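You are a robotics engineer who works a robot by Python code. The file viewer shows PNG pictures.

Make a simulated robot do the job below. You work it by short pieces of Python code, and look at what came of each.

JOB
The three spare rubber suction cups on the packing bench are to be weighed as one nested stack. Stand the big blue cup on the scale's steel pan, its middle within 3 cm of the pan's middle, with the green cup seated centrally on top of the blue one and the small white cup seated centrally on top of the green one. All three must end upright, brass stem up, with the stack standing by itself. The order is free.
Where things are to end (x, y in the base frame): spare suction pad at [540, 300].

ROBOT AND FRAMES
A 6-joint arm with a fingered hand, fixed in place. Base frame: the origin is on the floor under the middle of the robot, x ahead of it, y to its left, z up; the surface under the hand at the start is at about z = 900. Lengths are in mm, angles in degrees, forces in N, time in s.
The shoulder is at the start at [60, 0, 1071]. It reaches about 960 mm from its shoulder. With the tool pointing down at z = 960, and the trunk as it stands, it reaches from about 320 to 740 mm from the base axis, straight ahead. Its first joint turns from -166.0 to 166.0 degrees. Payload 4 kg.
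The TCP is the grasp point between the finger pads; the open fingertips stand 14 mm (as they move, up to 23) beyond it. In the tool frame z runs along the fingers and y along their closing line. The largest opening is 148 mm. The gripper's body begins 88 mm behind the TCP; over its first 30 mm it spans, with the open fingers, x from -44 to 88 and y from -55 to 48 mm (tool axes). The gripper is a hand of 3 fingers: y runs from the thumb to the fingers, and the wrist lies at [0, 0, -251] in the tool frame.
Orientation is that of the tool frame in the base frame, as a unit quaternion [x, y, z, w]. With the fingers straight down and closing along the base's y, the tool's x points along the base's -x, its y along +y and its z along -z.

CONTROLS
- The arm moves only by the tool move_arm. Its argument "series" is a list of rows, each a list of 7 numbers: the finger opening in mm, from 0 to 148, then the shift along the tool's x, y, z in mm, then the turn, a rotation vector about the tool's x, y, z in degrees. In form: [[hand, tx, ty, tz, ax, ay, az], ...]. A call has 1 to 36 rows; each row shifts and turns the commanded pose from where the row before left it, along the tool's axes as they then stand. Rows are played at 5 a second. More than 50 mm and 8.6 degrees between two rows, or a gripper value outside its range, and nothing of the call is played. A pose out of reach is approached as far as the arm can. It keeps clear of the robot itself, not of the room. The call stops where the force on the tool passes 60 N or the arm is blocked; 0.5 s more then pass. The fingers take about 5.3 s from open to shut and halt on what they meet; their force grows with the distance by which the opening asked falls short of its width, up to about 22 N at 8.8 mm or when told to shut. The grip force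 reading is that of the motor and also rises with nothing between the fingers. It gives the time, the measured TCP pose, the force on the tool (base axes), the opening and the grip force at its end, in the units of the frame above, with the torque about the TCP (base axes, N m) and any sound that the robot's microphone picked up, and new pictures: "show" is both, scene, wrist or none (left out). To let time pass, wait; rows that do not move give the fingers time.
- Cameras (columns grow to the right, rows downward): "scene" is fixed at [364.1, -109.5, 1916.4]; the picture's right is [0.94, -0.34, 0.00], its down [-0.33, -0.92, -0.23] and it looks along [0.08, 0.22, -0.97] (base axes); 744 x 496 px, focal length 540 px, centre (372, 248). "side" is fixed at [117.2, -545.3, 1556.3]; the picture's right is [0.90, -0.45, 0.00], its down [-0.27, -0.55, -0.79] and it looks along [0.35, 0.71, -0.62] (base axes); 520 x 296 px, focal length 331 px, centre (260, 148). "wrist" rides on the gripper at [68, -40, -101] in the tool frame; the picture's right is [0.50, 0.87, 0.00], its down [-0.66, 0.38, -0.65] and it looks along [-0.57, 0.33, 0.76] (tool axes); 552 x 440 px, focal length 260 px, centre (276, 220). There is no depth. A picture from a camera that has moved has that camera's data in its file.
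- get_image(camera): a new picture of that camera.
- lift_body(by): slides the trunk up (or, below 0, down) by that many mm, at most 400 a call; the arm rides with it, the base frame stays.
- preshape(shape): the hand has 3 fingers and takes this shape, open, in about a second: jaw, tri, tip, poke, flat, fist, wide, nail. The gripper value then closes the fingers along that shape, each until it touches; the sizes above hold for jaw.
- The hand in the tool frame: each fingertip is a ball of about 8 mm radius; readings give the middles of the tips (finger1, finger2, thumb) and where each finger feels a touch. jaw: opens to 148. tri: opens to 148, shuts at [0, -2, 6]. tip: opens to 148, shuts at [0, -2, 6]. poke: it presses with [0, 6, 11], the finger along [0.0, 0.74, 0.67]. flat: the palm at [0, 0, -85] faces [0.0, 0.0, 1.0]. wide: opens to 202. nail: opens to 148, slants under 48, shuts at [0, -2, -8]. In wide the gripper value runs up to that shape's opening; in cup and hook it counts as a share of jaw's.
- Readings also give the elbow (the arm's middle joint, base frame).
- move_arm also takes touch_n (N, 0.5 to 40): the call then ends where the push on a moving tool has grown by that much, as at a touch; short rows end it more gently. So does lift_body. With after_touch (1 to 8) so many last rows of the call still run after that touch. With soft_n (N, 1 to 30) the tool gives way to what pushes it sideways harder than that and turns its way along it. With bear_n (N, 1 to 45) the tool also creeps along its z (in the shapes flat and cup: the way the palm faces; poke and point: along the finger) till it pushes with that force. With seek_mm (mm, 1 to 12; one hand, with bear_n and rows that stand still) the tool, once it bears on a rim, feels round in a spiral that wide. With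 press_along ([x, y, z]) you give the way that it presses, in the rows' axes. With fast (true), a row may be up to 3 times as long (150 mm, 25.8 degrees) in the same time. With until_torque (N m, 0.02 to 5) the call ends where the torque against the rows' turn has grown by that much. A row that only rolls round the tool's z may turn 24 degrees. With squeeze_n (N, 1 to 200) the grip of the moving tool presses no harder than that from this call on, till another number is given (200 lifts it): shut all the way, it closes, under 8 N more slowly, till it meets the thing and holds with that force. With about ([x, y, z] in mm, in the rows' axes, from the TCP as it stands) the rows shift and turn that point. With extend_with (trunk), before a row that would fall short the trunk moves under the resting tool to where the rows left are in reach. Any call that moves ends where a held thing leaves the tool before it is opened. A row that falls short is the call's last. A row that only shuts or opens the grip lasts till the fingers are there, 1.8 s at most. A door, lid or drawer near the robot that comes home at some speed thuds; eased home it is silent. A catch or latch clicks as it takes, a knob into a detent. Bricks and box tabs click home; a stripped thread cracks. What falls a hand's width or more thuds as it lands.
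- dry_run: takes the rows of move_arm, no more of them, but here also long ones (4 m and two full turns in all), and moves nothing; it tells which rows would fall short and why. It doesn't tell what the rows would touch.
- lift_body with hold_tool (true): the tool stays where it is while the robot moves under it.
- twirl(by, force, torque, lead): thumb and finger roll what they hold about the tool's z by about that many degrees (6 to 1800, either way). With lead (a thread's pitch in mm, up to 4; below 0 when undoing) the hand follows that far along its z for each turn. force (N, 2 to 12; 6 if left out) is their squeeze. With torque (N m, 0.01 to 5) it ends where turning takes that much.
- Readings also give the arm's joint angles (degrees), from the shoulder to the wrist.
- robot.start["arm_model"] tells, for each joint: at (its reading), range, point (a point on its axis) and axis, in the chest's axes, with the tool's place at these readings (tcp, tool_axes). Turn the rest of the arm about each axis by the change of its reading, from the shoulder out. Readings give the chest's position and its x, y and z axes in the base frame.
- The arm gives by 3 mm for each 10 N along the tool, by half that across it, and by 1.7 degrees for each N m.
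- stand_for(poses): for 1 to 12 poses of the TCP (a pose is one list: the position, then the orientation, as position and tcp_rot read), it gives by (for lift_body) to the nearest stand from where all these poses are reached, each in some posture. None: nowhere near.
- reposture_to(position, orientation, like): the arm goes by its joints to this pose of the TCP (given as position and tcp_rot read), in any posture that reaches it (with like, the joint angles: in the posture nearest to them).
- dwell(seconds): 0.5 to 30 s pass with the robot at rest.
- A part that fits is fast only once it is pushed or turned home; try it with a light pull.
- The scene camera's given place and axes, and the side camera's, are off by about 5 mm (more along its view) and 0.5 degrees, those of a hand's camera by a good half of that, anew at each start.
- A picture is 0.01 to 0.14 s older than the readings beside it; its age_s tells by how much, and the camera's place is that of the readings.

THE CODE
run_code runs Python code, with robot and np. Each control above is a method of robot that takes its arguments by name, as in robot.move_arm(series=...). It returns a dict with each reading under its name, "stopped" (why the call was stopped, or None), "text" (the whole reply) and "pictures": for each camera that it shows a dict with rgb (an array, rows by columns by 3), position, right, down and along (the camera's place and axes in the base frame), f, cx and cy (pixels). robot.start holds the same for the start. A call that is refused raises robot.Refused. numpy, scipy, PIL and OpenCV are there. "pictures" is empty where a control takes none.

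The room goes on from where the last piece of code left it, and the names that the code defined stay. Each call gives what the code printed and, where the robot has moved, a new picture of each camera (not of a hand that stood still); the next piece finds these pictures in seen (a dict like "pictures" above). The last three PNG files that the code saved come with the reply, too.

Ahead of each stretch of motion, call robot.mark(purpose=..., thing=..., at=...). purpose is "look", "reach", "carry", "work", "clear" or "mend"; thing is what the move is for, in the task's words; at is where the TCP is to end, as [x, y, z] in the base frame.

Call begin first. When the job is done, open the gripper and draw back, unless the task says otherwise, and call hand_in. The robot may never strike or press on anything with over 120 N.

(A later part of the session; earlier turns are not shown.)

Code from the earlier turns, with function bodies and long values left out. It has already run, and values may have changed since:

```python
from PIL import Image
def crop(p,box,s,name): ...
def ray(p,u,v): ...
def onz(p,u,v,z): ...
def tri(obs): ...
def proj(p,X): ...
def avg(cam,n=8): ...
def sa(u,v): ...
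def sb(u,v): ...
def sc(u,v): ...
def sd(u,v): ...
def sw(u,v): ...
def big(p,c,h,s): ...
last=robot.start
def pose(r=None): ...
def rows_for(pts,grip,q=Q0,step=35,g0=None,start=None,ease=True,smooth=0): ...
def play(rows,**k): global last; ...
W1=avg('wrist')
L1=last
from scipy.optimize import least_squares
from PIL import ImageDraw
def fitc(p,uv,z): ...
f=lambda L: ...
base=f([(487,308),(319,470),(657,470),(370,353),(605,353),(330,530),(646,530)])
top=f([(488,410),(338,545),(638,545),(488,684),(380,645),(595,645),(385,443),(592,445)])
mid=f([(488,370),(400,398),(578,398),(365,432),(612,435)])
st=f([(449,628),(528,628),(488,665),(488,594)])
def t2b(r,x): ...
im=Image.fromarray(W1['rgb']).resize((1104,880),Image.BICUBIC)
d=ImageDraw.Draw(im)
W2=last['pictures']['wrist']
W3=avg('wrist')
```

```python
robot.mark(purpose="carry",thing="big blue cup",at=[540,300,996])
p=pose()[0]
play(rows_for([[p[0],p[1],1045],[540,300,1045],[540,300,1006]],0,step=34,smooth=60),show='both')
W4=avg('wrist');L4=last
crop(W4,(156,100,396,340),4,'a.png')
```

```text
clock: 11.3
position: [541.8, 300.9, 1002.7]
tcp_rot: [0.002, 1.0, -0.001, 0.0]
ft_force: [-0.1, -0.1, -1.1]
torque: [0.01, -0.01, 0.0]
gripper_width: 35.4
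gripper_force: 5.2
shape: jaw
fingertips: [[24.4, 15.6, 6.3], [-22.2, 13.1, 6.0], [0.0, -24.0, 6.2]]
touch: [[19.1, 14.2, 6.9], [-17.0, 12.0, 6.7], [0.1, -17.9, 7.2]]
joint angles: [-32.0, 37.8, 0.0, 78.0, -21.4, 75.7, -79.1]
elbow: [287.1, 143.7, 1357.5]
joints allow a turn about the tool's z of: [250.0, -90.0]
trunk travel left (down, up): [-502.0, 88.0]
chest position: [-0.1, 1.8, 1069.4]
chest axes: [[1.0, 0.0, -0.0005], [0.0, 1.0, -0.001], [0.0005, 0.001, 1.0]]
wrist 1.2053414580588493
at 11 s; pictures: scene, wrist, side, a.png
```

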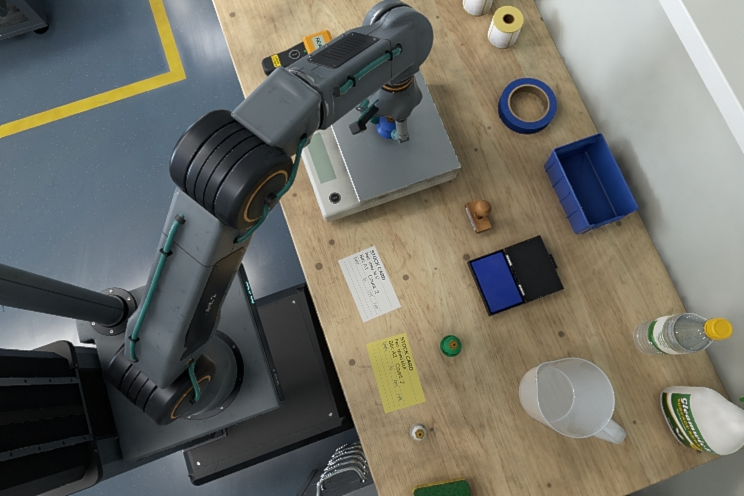

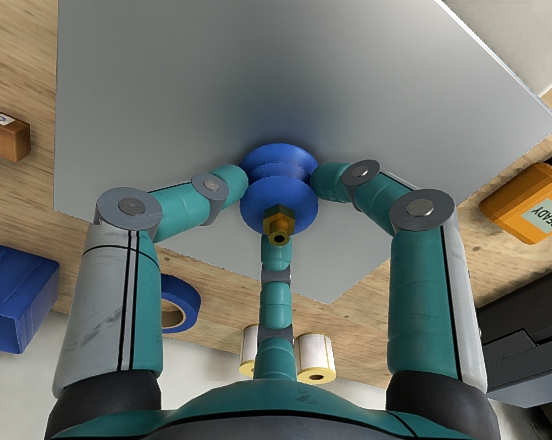

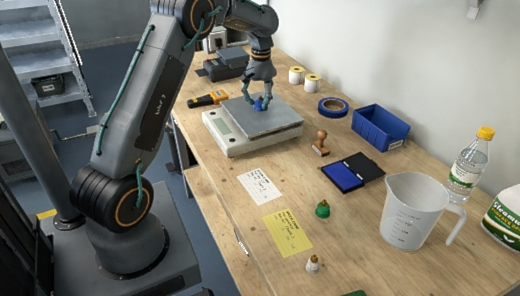

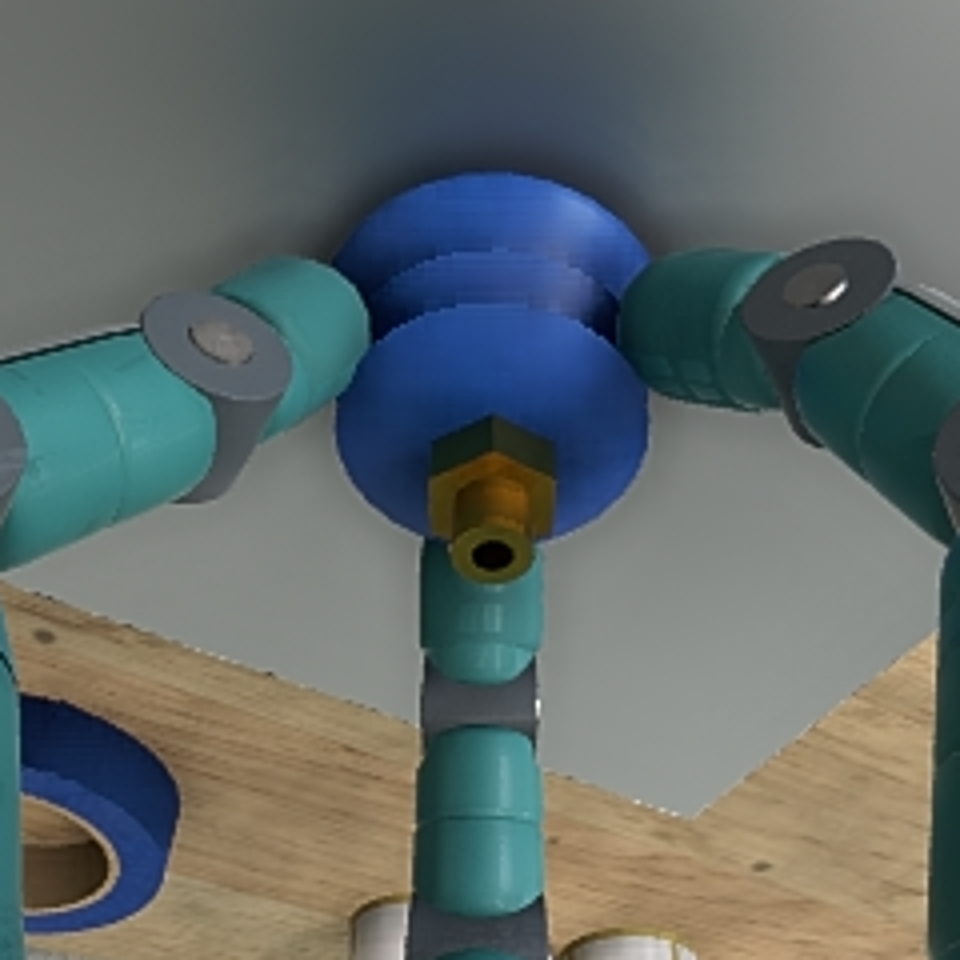

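```python
print(tri([(W4,156+688/4,100+820/4),sw(796,648)]),tri([(W4,53.5,209.5),sw(377,465)]))
play([[0,0,0,1.5,0,0,0]]*9,touch_n=2,show='wrist')
W5=avg('wrist');L5=last
crop(W5,(156,100,396,340),4,'a.png')
```

```text
(array([639.8, 413.9, 971.8]), [0.8, 0.8]) (array([638.9, 187.3, 971.4]), [0.6, 0.6])
clock: 13.2
position: [542.1, 301.6, 997.1]
tcp_rot: [0.002, 1.0, 0.0, 0.0]
ft_force: [0.1, 0.1, 0.7]
torque: [0.0, 0.01, 0.01]
gripper_width: 36.1
gripper_force: 6.6
shape: jaw
fingertips: [[24.1, 16.2, 5.6], [-22.2, 13.1, 6.0], [0.2, -23.9, 4.6]]
touch: [[19.6, 14.5, 7.0], [-15.9, 12.0, 6.8], [-0.1, -17.3, 7.7]]
joint angles: [-32.0, 38.1, 0.0, 78.7, -20.9, 74.4, -78.7]
elbow: [289.7, 142.8, 1354.6]
joints allow a turn about the tool's z of: [250.0, -90.0]
trunk travel left (down, up): [-502.0, 88.0]
chest position: [-0.2, 1.8, 1069.4]
chest axes: [[1.0, 0.0, -0.0005], [0.0, 1.0, -0.001], [0.0005, 0.001, 1.0]]
stopped in row 7: the force on the tool changed by as much as was asked; the commanded pose now lies on the row's line, as far along as the tool got
wrist 9.277355072463768
at 13 s; pictures: scene, wrist, side, a.png
```

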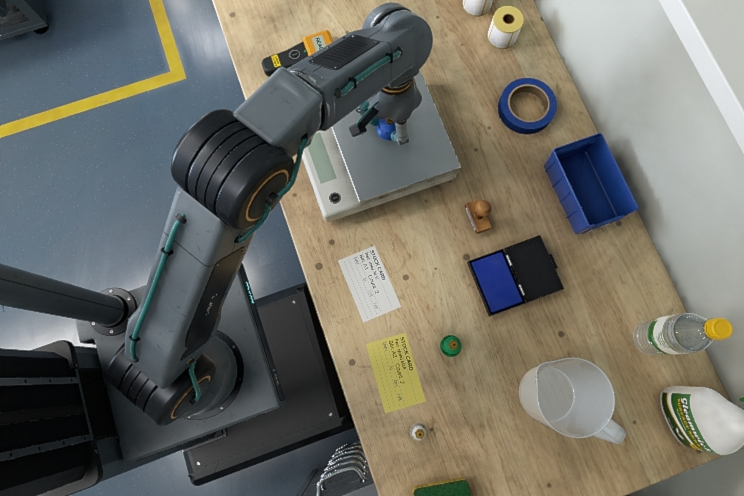

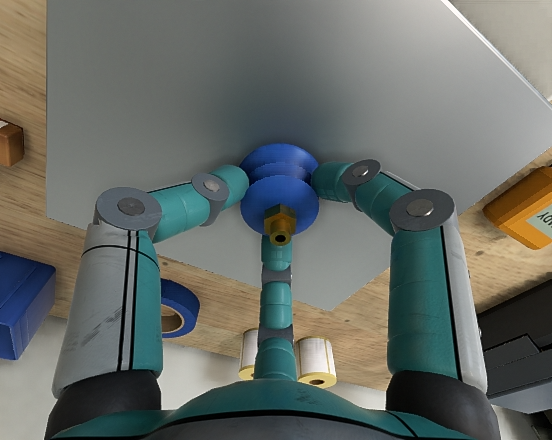

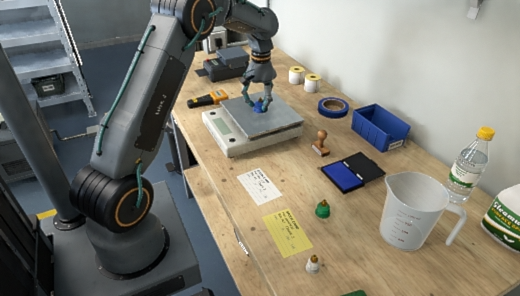

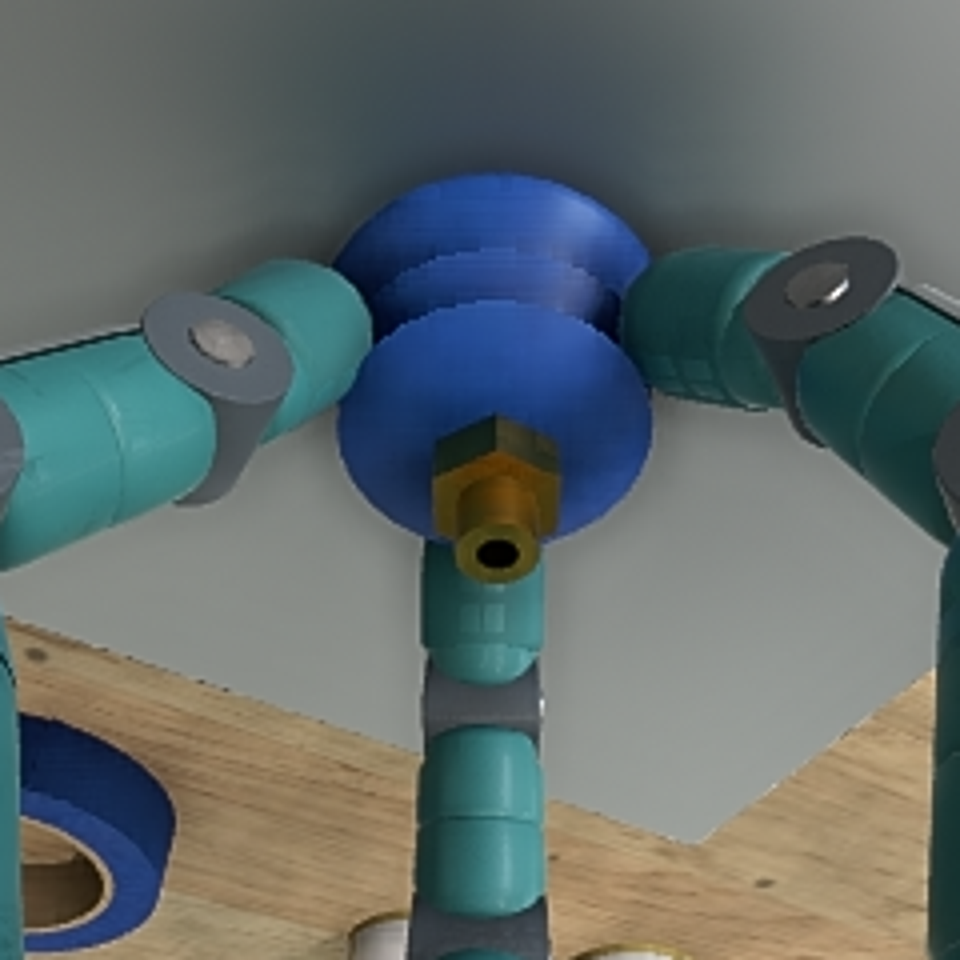

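```python
p=pose()[0]
robot.mark(purpose="clear",thing="big blue cup",at=[p[0],p[1],1050])
play([[64,0,0,0,0,0,0]],show='wrist')
W6=avg('wrist');L6=last
crop(W6,(156,100,396,340),4,'a.png')
if last['gripper_width']>58:
    robot.mark(purpose="reach",thing="green cup",at=[513,-111,926])
    play(rows_for([[p[0],p[1],1075],[513,-111,1040],[513,-111,975]],64,step=42,smooth=42),show='both')
    W7=avg('wrist');L7=last;S7=avg('scene');D7=avg('side')
    crop(W7,(180,40,380,240),5,'b.png')
```

```text
clock: 14.5
position: [542.1, 301.7, 996.8]
tcp_rot: [0.002, 1.0, -0.001, 0.0]
ft_force: [0.3, -0.7, 0.1]
mean force: [-0.24, -0.02, 0.65]
torque: [-0.01, 0.02, -0.01]
gripper_width: 63.2
gripper_force: 0.1
shape: jaw
fingertips: [[35.3, 20.8, 6.0], [-33.9, 19.2, 6.0], [0.2, -39.8, 6.2]]
joint angles: [-32.0, 38.2, 0.0, 78.8, -20.9, 74.4, -78.7]
elbow: [289.7, 142.8, 1354.6]
joints allow a turn about the tool's z of: [250.0, -90.0]
trunk travel left (down, up): [-502.0, 88.0]
chest position: [-0.1, 1.8, 1069.4]
chest axes: [[1.0, 0.0, -0.0005], [0.0, 1.0, -0.001], [0.0005, 0.001, 1.0]]
wrist 5.9518788427755815
clock: 18.8
position: [514.1, -111.3, 974.7]
tcp_rot: [0.002, 1.0, 0.0, 0.0]
ft_force: [-0.3, 0.3, 0.0]
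torque: [0.04, 0.01, -0.03]
gripper_width: 63.2
gripper_force: 0.1
shape: jaw
fingertips: [[35.3, 19.3, 5.8], [-35.2, 20.5, 5.5], [0.2, -39.8, 6.2]]
joint angles: [13.9, 26.4, 0.0, 104.9, -15.3, 56.8, -118.9]
elbow: [261.2, -51.1, 1405.6]
joints allow a turn about the tool's z of: [290.0, -50.0]
trunk travel left (down, up): [-502.0, 88.0]
chest position: [0.9, -0.3, 1070.7]
chest axes: [[1.0, 0.0, -0.0004], [0.0, 1.0, -0.0002], [0.0004, 0.0002, 1.0]]
wrist 4.220619235836627
scene 0.7990763021736617
side 0.8180656618156619
at 19 s; pictures: scene, wrist, side, a.png, b.png
```

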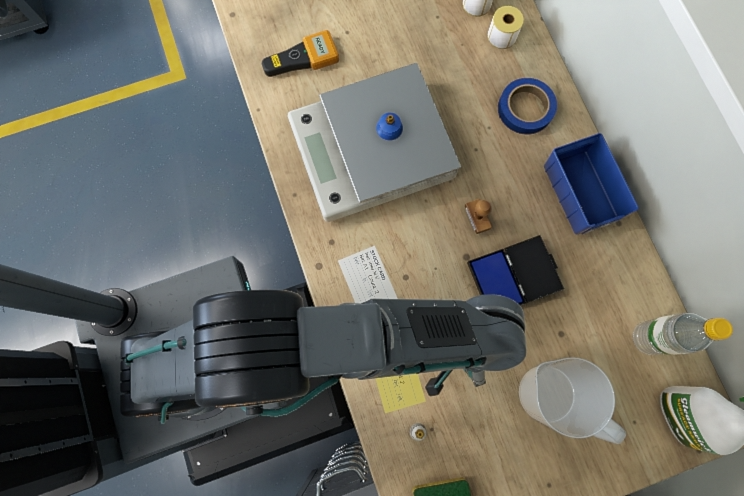

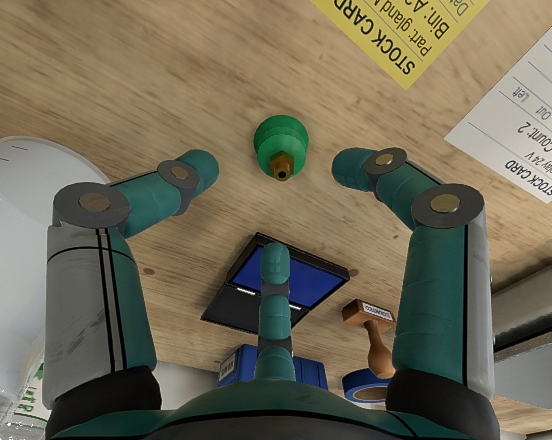

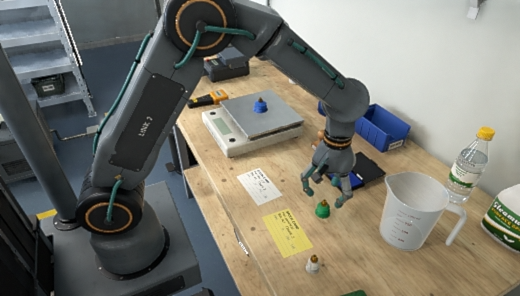

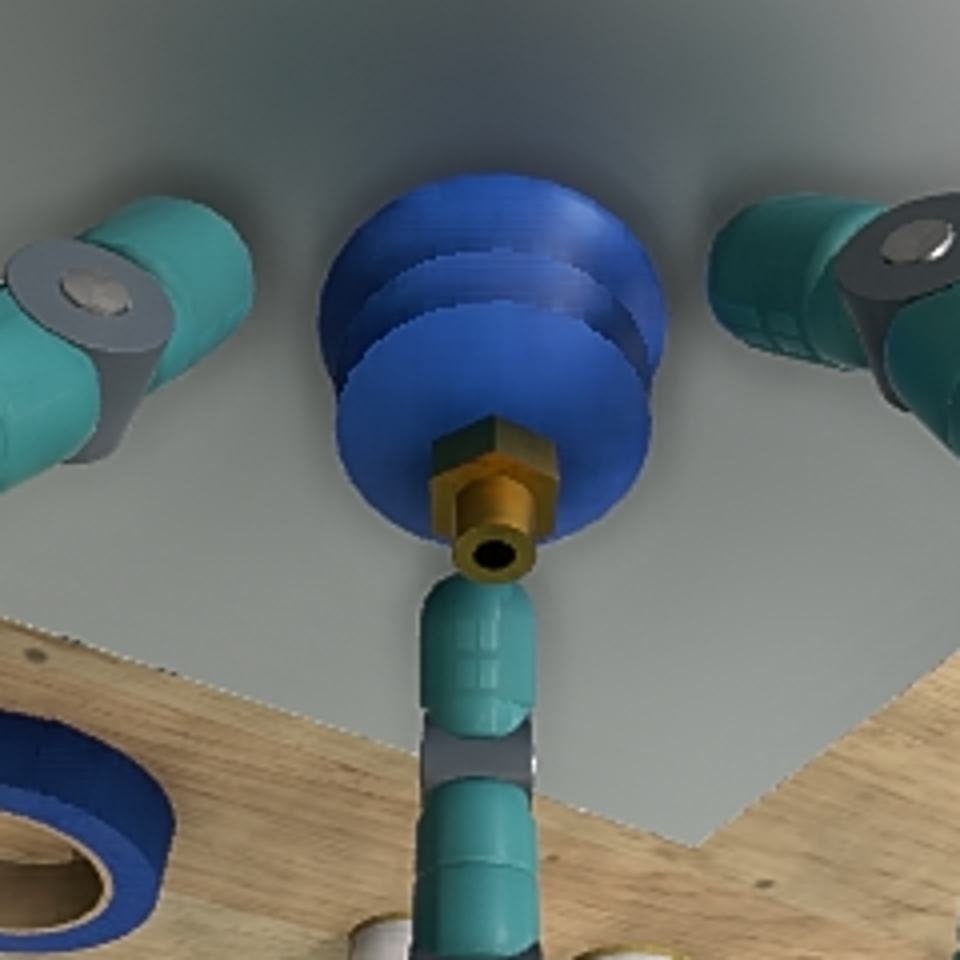

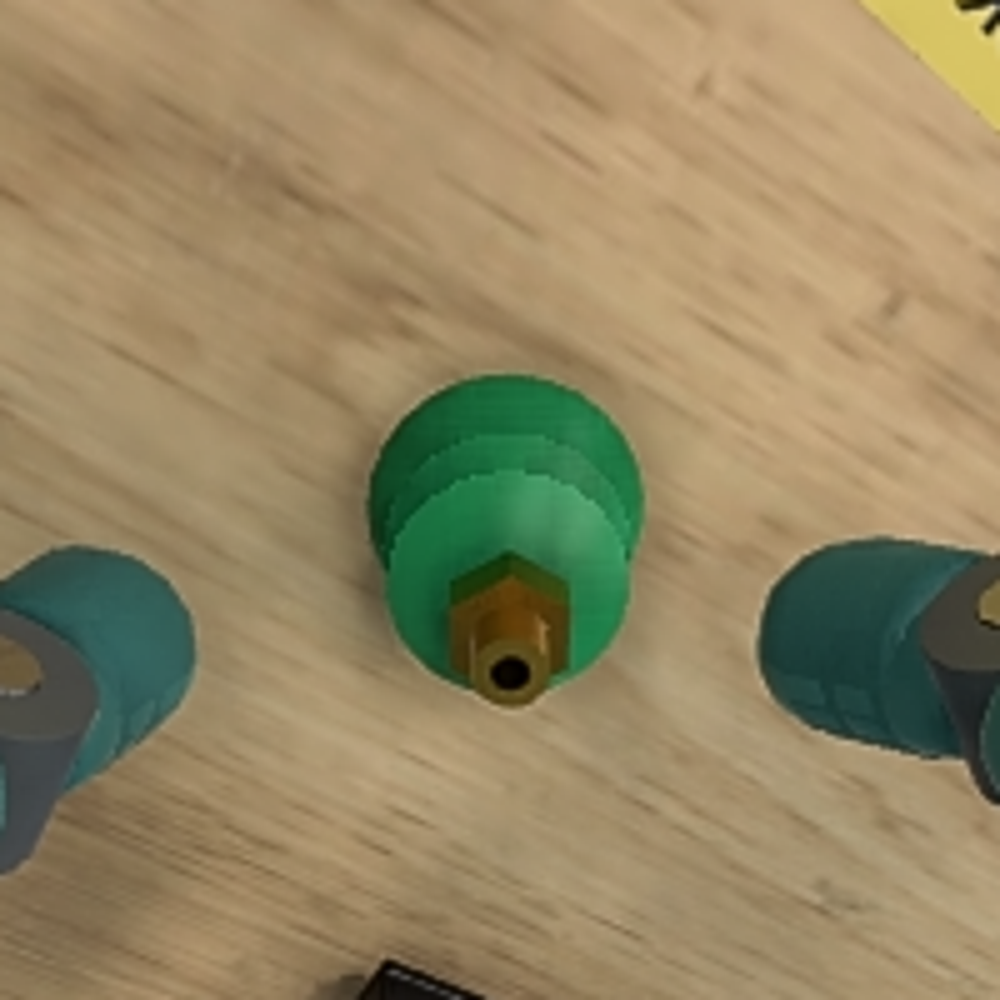

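```python
g=lambda L:[(156+u/4,100+v/4) for u,v in L]
base=f([(507,374),(368,500),(645,500),(410,410),(603,410),(378,555),(636,552)])
print('green base',fitc(W7,base,900))
top=f([(508,471),(386,580),(631,580),(420,660),(598,660),(420,502),(596,502)])
for z in (922,924,926):print(z,fitc(W7,top,z))
mid=f([(508,434),(430,460),(586,460),(398,500),(618,500)])
for z in (910,912,914):print(z,fitc(W7,mid,z))
for z in (942,944,946):print(z,onz(W7,*f([(510,673)])[0],z))
print('blue on pan')
b6=g([(493,173),(318,325),(668,322),(370,220),(617,220)])
t6=g([(494,300),(335,425),(653,425),(380,335),(608,335),(375,505),(612,508)])
for z in (971,972,973,974):print(z,fitc(W6,b6,z),fitc(W6,t6,z+24),onz(W6,*g([(494,554)])[0],z+44))
print('blue on bench, close')
b2=g([(478,161),(301,315),(654,312),(355,208),(600,208)])
for z in (899,900,901):print(z,fitc(W2,b2,z),onz(W2,*g([(476,543)])[0],z+44),onz(W3,*g([(488,551)])[0],z+44))
print(tri([(W1,*f([(488,629)])[0]),(W2,*g([(476,543)])[0])]))
```

```text
green base (array([ 513.4, -108.9,   19.9]), 0.08)
922 (array([ 513.7, -108.7,   16.1]), 0.16)
924 (array([ 512.8, -109.2,   15.9]), 0.15)
926 (array([ 511.9, -109.8,   15.7]), 0.15)
910 (array([ 514.3, -108.3,   16.7]), 0.04)
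912 (array([ 513.5, -108.8,   16.5]), 0.04)
914 (array([ 512.7, -109.3,   16.3]), 0.04)
942 [ 514.4 -108.4  942. ]
944 [ 513.3 -109.   944. ]
946 [ 512.3 -109.7  946. ]
blue on pan
971 (array([544.8, 304.4,  25.2]), 0.16) (array([543.8, 303.9,  20. ]), 0.15) [ 544.9  304.3 1015. ]
972 (array([544.3, 304.1,  25. ]), 0.16) (array([543.1, 303.5,  19.8]), 0.15) [ 544.   303.8 1016. ]
973 (array([543.7, 303.8,  24.8]), 0.16) (array([542.4, 303.1,  19.7]), 0.15) [ 543.2  303.3 1017. ]
974 (array([543.2, 303.4,  24.6]), 0.16) (array([541.8, 302.7,  19.5]), 0.15) [ 542.3  302.8 1018. ]
blue on bench, close
899 (array([513.7,  50.3,  25.2]), 0.2) [513.6  50.  943. ] [514.2  51.8 943. ]
900 (array([513.2,  49.9,  25. ]), 0.2) [512.7  49.6 944. ] [513.3  51.3 944. ]
901 (array([512.6,  49.6,  24.8]), 0.2) [511.9  49.1 945. ] [512.5  50.8 945. ]
(array([515.8,  51.6, 940.3]), [0.3, 0.3])
at 19 s; pictures: none, as the robot has not moved
```

```python
robot.mark(purpose="reach",thing="green cup",at=[513,-110,924])
play(rows_for([[513.2,-109.8,924]],52,step=20),show='wrist')
W8=last['pictures']['wrist'];L8=last
play([[0,0,0,0,0,0,0]],squeeze_n=8,show='wrist')
W9=avg('wrist');L9=last
crop(W8,(156,100,396,340),4,'a.png')
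crop(W9,(156,100,396,340),4,'b.png')
```

```text
clock: 20.2
position: [513.6, -111.7, 925.9]
tcp_rot: [-0.004, 1.0, -0.001, 0.0]
ft_force: [0.2, 0.3, -0.3]
torque: [-0.03, 0.01, -0.01]
gripper_width: 51.9
gripper_force: 0.0
shape: jaw
fingertips: [[29.4, 16.7, 5.1], [-29.7, 16.9, 5.7], [-0.1, -34.6, 6.2]]
joint angles: [13.8, 31.0, 0.0, 108.0, -12.6, 47.7, -116.6]
elbow: [284.7, -56.3, 1387.8]
joints allow a turn about the tool's z of: [290.0, -50.0]
trunk travel left (down, up): [-502.0, 88.0]
chest position: [1.0, -0.3, 1070.7]
chest axes: [[1.0, 0.0, -0.0005], [0.0, 1.0, -0.0002], [0.0005, 0.0002, 1.0]]
clock: 21.6
position: [513.5, -111.8, 926.1]
tcp_rot: [-0.004, 1.0, -0.001, 0.0]
ft_force: [-0.3, 0.5, 0.1]
mean force: [-0.05, 0.18, 0.12]
torque: [0.02, 0.0, -0.02]
gripper_width: 29.3
gripper_force: 5.3
shape: jaw
fingertips: [[20.6, 12.1, 5.2], [-17.7, 9.0, 6.5], [-0.3, -21.5, 5.7]]
touch: [[16.4, 9.8, 6.4], [-11.6, 7.3, 7.2], [-0.4, -14.7, 6.1]]
joint angles: [13.9, 30.9, 0.0, 108.1, -12.6, 47.7, -116.6]
elbow: [284.7, -56.3, 1387.8]
joints allow a turn about the tool's z of: [290.0, -50.0]
trunk travel left (down, up): [-502.0, 88.0]
chest position: [0.9, -0.3, 1070.7]
chest axes: [[1.0, 0.0, -0.0005], [0.0, 1.0, -0.0002], [0.0005, 0.0002, 1.0]]
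wrist 4.716001043039086
at 22 s; pictures: scene, wrist, side, a.png, b.png
```

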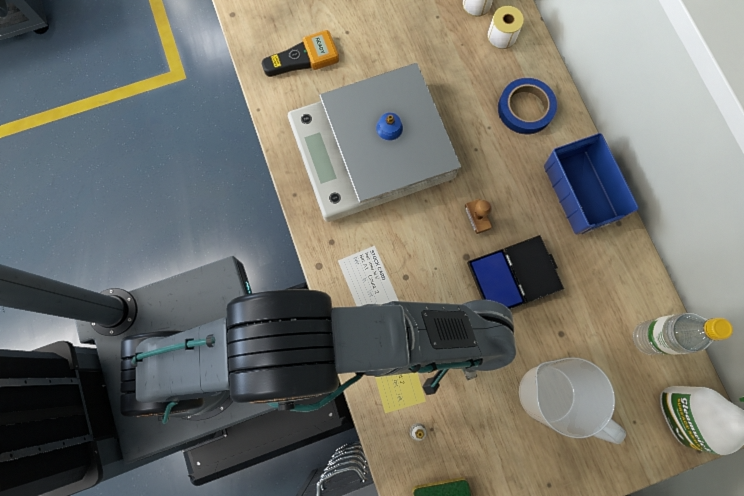

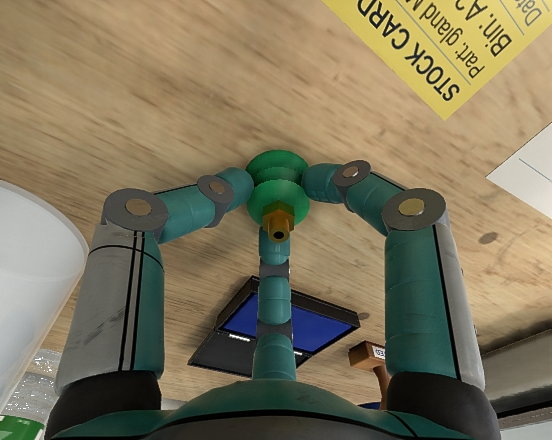

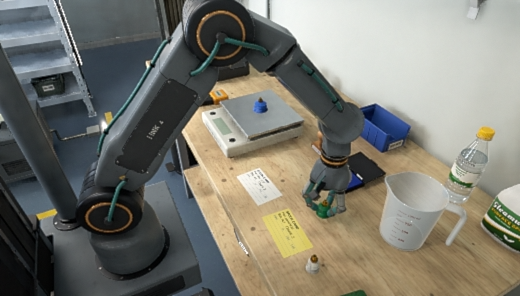

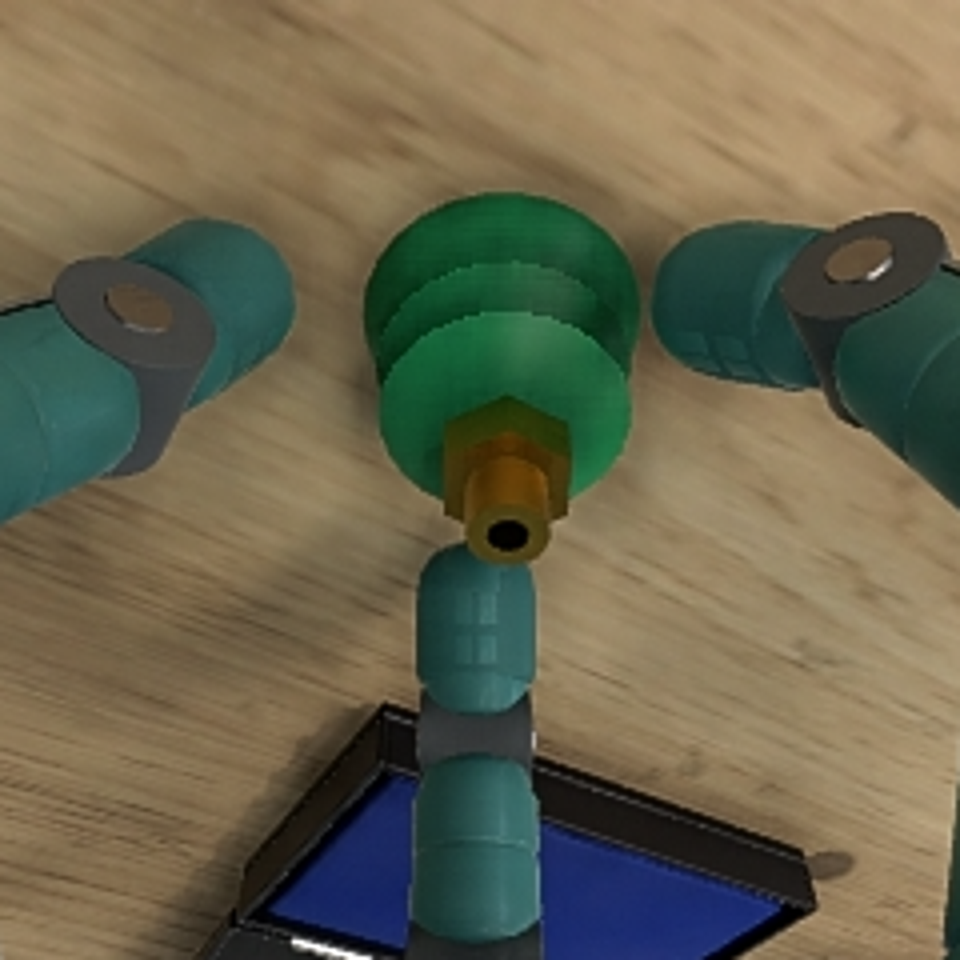

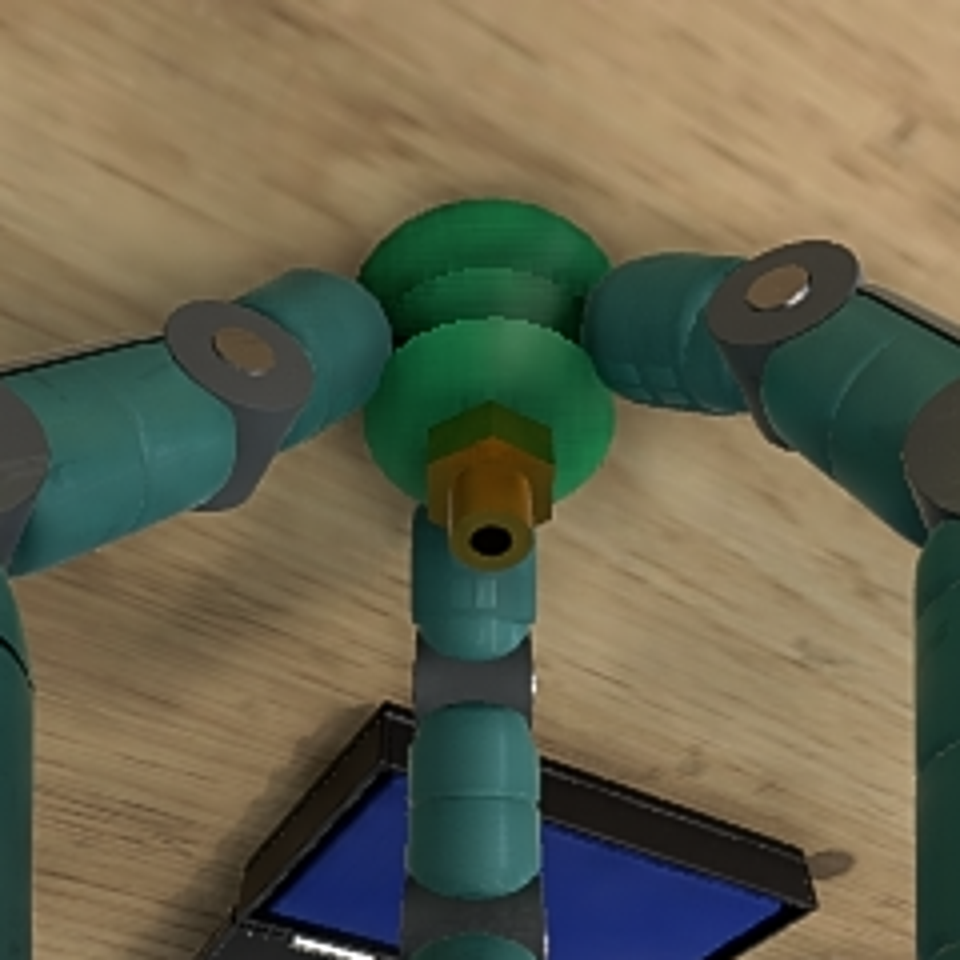

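```python
p=pose()[0]
offg=onz(W9,*g([(491,541)])[0],944)-p;print(offg)
B=np.array([543.3,303.4]);T=B-offg[:2];print(T)
robot.mark(purpose="carry",thing="green cup",at=[T[0],T[1],1024])
play(rows_for([[p[0],p[1],1030],[T[0],T[1],1100],[T[0],T[1],1056]],0,step=38,smooth=60),show='both')
W10=avg('wrist');L10=last;D10=avg('side')
crop(W10,(176,80,376,280),5,'a.png')
crop(D10,(230,60,290,120),14,'b.png')
```

```text
[ 2.1  1.1 17.9]
[541.2 302.3]
clock: 26.4
position: [540.2, 302.2, 1056.5]
tcp_rot: [0.002, 1.0, 0.0, 0.0]
ft_force: [0.7, -0.3, 0.3]
torque: [-0.01, 0.01, 0.0]
gripper_width: 28.8
gripper_force: 8.3
shape: jaw
fingertips: [[20.7, 12.0, 6.6], [-17.7, 9.0, 6.5], [-0.3, -21.5, 5.7]]
touch: [[15.4, 10.5, 5.7], [-12.9, 8.2, 7.0], [-0.8, -15.4, 5.1]]
joint angles: [-32.1, 35.6, 0.0, 72.2, -24.9, 85.6, -82.5]
elbow: [280.2, 137.2, 1367.3]
joints allow a turn about the tool's z of: [250.0, -90.0]
trunk travel left (down, up): [-502.0, 88.0]
chest position: [-0.6, 1.2, 1069.8]
chest axes: [[1.0, 0.0, -0.0005], [0.0, 1.0, -0.001], [0.0005, 0.001, 1.0]]
wrist 0.8020023605621431
side 0.8194300069300069
at 26 s; pictures: scene, wrist, side, a.png, b.png
```

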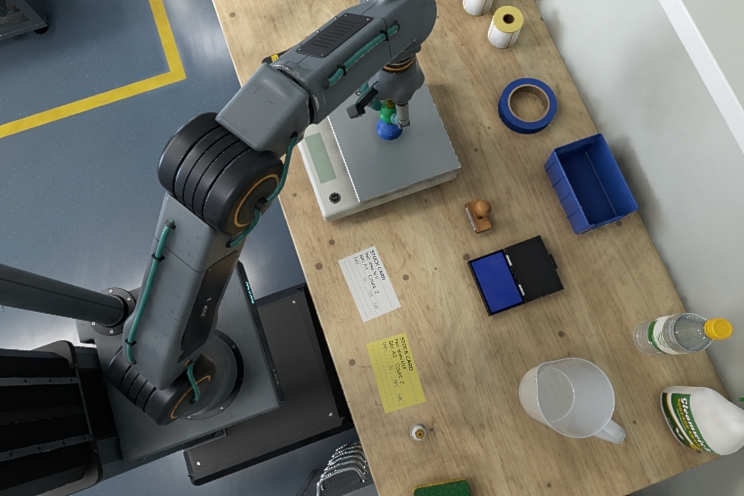

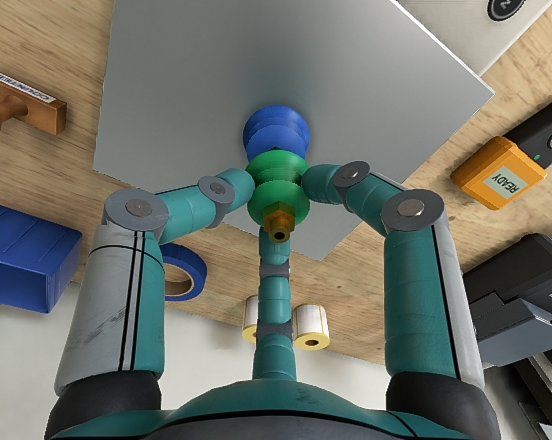

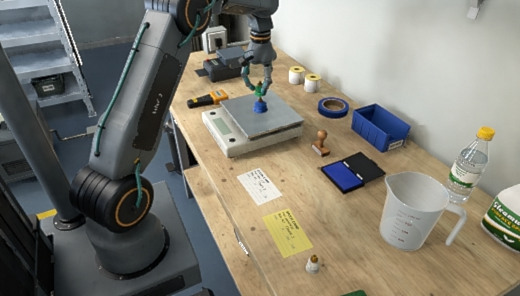

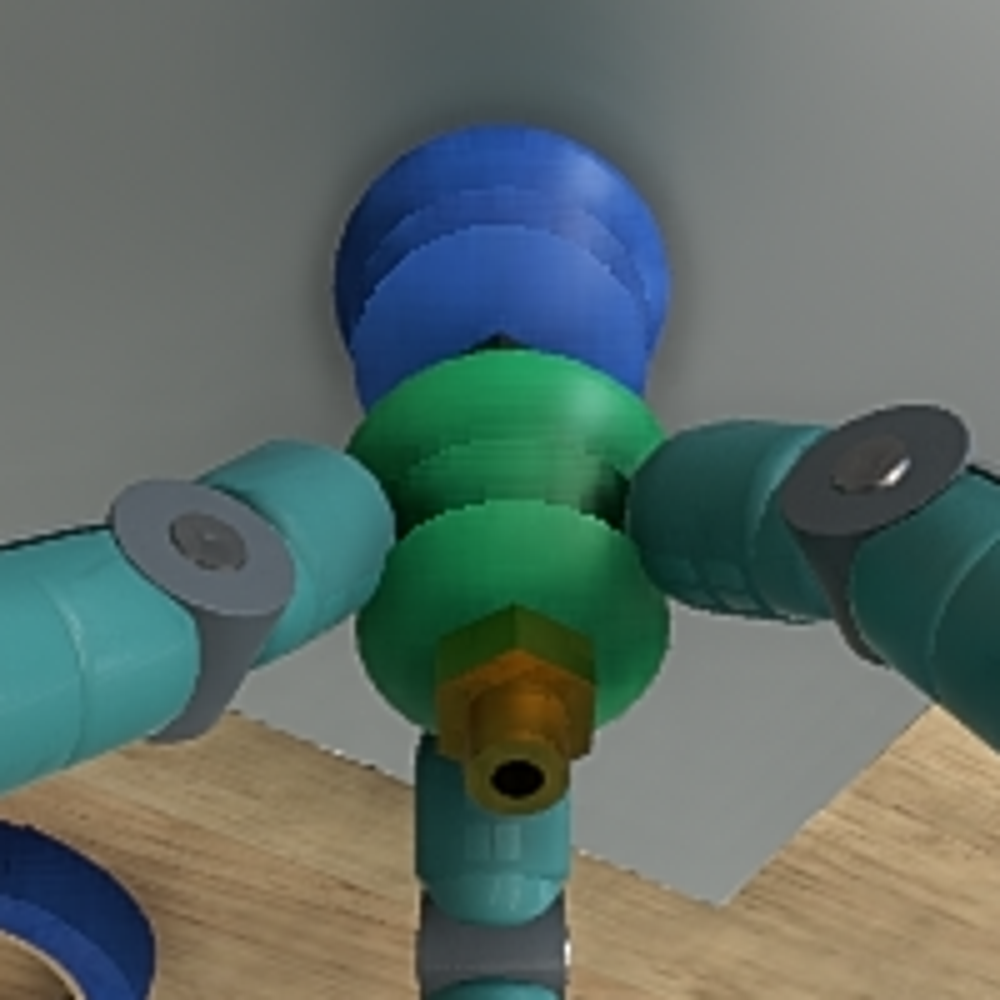

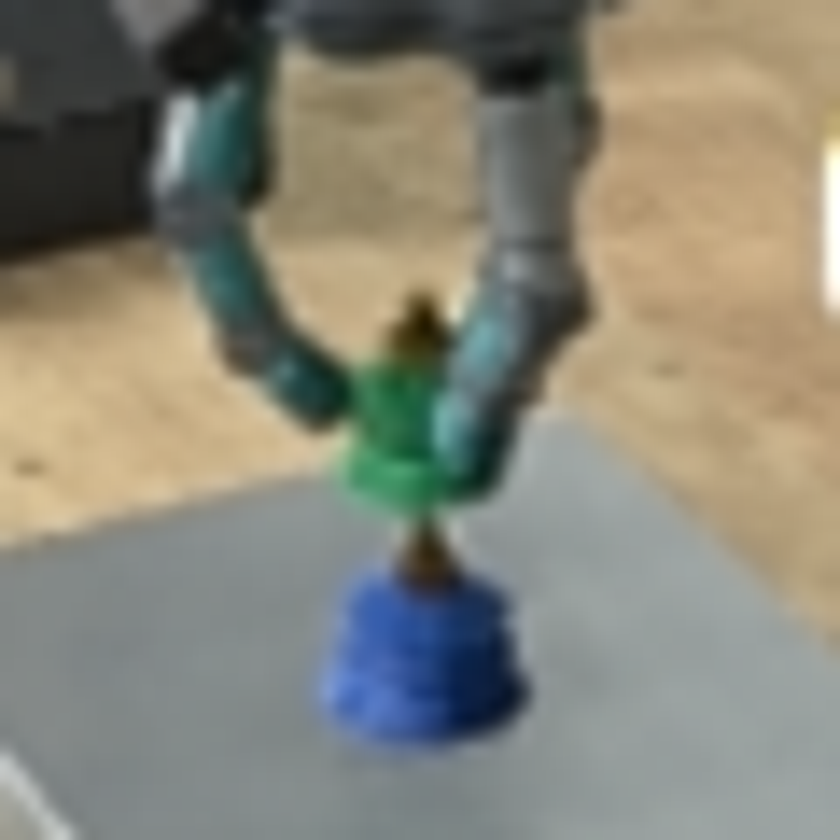

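```python
h=lambda L:[(176+u/5,80+v/5) for u,v in L]
def fitr(p,uv,z,r):
    X=np.array([onz(p,u,v,z)[:2] for u,v in uv])
    c0=fitc(p,uv,z)[0][:2]
    s=least_squares(lambda c:np.linalg.norm(X-c,axis=1)-r,c0)
    return s.x,round(float(np.sqrt(np.mean(s.fun**2))),2)
bb=h([(502,123),(333,285),(671,285),(385,168),(620,168),(342,340),(662,338)])
bt=h([(502,224),(353,350),(650,350),(400,260),(604,260)])
for z in (972,973):print('blue',z,fitc(W10,bb,z),fitc(W10,bt,z+24))
gb=h([(510,348),(348,446),(668,432),(400,385),(620,385)])
gt=h([(514,499),(356,620),(671,620),(400,533),(626,533),(400,710),(630,708)])
z0=1056.5-26
for z in (z0-1,z0,z0+1):print('green',z,fitr(W10,gb,z,20),fitc(W10,gt,z+24),onz(W10,*h([(518,778)])[0],z+44))
```

```text
blue 972 (array([542.9, 303.6,  25. ]), 0.05) (array([542.5, 303.3,  20. ]), 0.06)
blue 973 (array([542.5, 303.4,  24.9]), 0.05) (array([542.1, 303.1,  19.8]), 0.06)
green 1029.5 (array([542.7, 304.6]), 0.15) (array([541.7, 304.2,  15.9]), 0.13) [ 542.3  305.  1073.5]
green 1030.5 (array([542.3, 304.4]), 0.16) (array([541. , 303.8,  15.7]), 0.12) [ 541.5  304.5 1074.5]
green 1031.5 (array([541.9, 304.2]), 0.18) (array([540.3, 303.5,  15.6]), 0.12) [ 540.6  304.  1075.5]
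at 26 s; pictures: none, as the robot has not moved
```

```python
def drow(d,grip=0):
    return [grip]+list(map(float,pose()[1].inv().apply(np.array(d,float))))+[0,0,0]
rows=[drow([0.2,-0.3,-4])]*3+[drow([0,0,-2.5])]*6
play(rows,touch_n=2,show='wrist')
W11=avg('wrist');L11=last;D11=avg('side')
crop(W11,(176,80,376,280),5,'a.png')
crop(D11,(230,60,290,120),14,'b.png')
```

```text
clock: 28.6
position: [541.5, 301.9, 1030.1]
tcp_rot: [0.001, 1.0, 0.0, 0.001]
ft_force: [0.1, -1.4, -0.9]
torque: [0.02, -0.01, -0.04]
gripper_width: 28.8
gripper_force: 7.7
shape: jaw
fingertips: [[20.7, 12.0, 6.6], [-17.7, 9.0, 6.5], [-0.3, -21.5, 5.7]]
touch: [[15.8, 9.9, 4.8], [-11.2, 8.5, 7.0], [-0.4, -14.9, 5.6]]
joint angles: [-32.1, 36.7, 0.0, 75.1, -23.0, 80.5, -80.7]
elbow: [283.5, 141.3, 1363.0]
joints allow a turn about the tool's z of: [250.0, -90.0]
trunk travel left (down, up): [-502.0, 88.0]
chest position: [-0.6, 1.2, 1069.8]
chest axes: [[1.0, 0.0, -0.0006], [0.0, 1.0, -0.001], [0.0006, 0.001, 1.0]]
wrist 3.731446256038647
side 0.8198847886347886
at 29 s; pictures: scene, wrist, side, a.png, b.png
```

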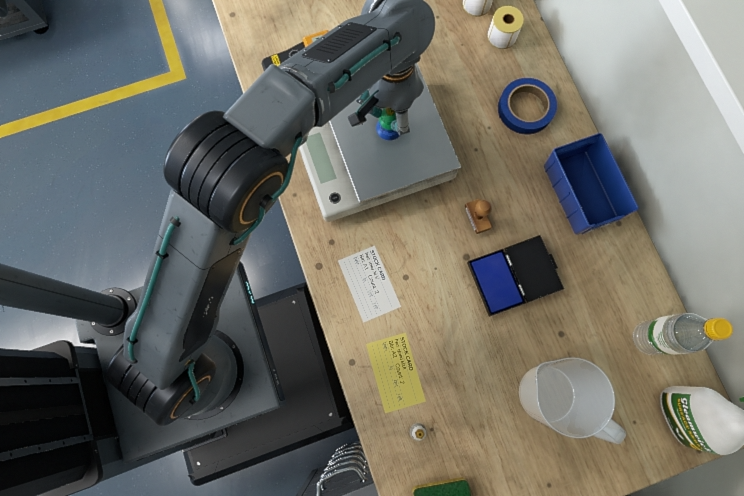

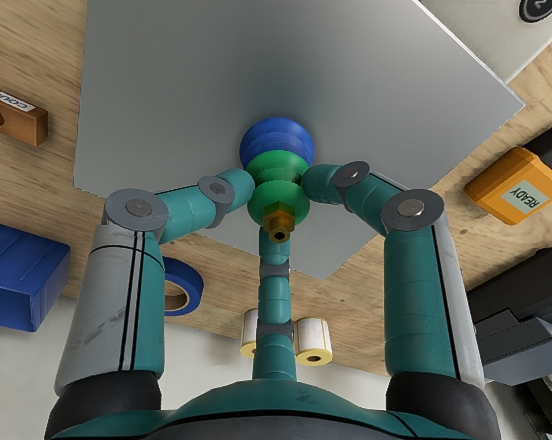

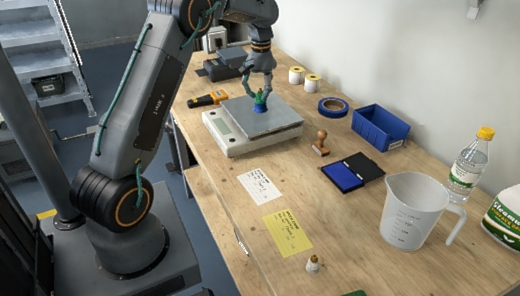

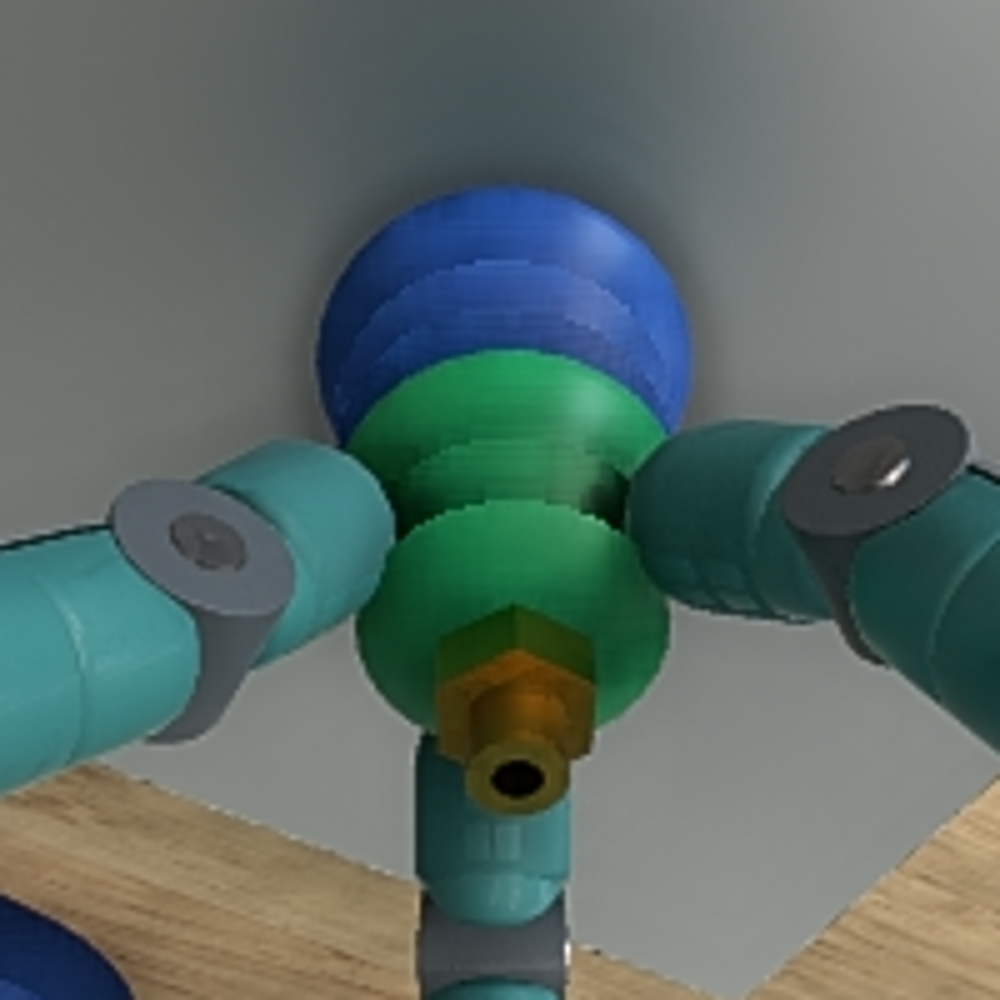

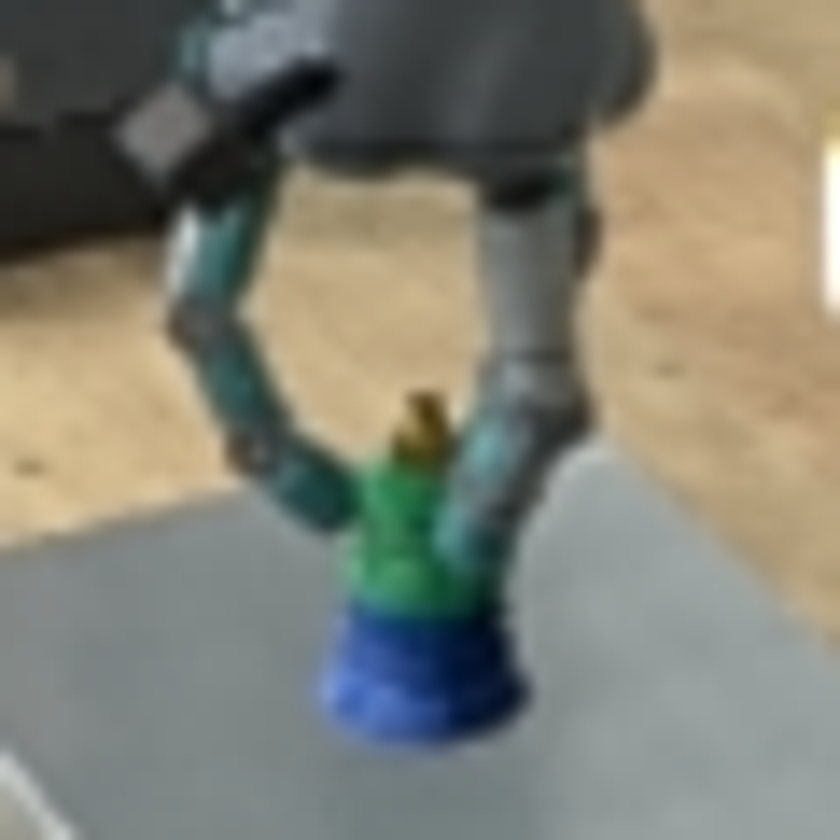

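```python
bb=h([(504,185),(316,360),(693,360),(370,240),(638,240),(328,420),(684,412)])
cb=fitc(W11,bb,972.6);z0=1030.1-26
cg=fitr(W11,gb,z0,20);print(cb,cg,fitc(W11,gt,z0+24))
d=np.clip(cb[0][:2]-cg[0],-1,1)*0.7;print(d)
rows=[drow([d[0]/2,d[1]/2,-1.2])]*2+[drow([0,0,-1.2])]*9
play(rows,touch_n=2,show='wrist')
W12=avg('wrist');L12=last;D12=avg('side')
crop(W12,(176,80,376,280),5,'a.png')
crop(D12,(230,60,290,120),14,'b.png')
```

```text
(array([542.9, 304.1,  24.7]), 0.11) (array([543.5, 305.3]), 0.17) (array([542.1, 304.7,  15.7]), 0.13)
[-0.4 -0.7]
clock: 30.7
position: [541.6, 301.7, 1021.9]
tcp_rot: [0.001, 1.0, 0.0, 0.001]
ft_force: [0.8, -0.6, 0.7]
torque: [0.02, 0.01, -0.01]
gripper_width: 29.3
gripper_force: 8.1
shape: jaw
fingertips: [[20.2, 11.7, 4.4], [-17.7, 9.0, 6.5], [0.5, -20.1, 4.7]]
touch: [[14.1, 11.3, 5.4], [-14.1, 8.0, 6.9], [0.0, -15.6, 6.4]]
joint angles: [-32.1, 36.9, 0.0, 76.1, -22.5, 79.0, -80.2]
elbow: [286.6, 140.3, 1359.4]
joints allow a turn about the tool's z of: [250.0, -90.0]
trunk travel left (down, up): [-502.0, 88.0]
chest position: [-0.7, 1.1, 1069.8]
chest axes: [[1.0, 0.0, -0.0005], [0.0, 1.0, -0.001], [0.0005, 0.001, 1.0]]
stopped in row 8: the force on the tool changed by as much as was asked; the commanded pose now lies on the row's line, as far along as the tool got
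wrist 6.978572408871322
side 0.8162422037422037
at 31 s; pictures: scene, wrist, side, a.png, b.png
```

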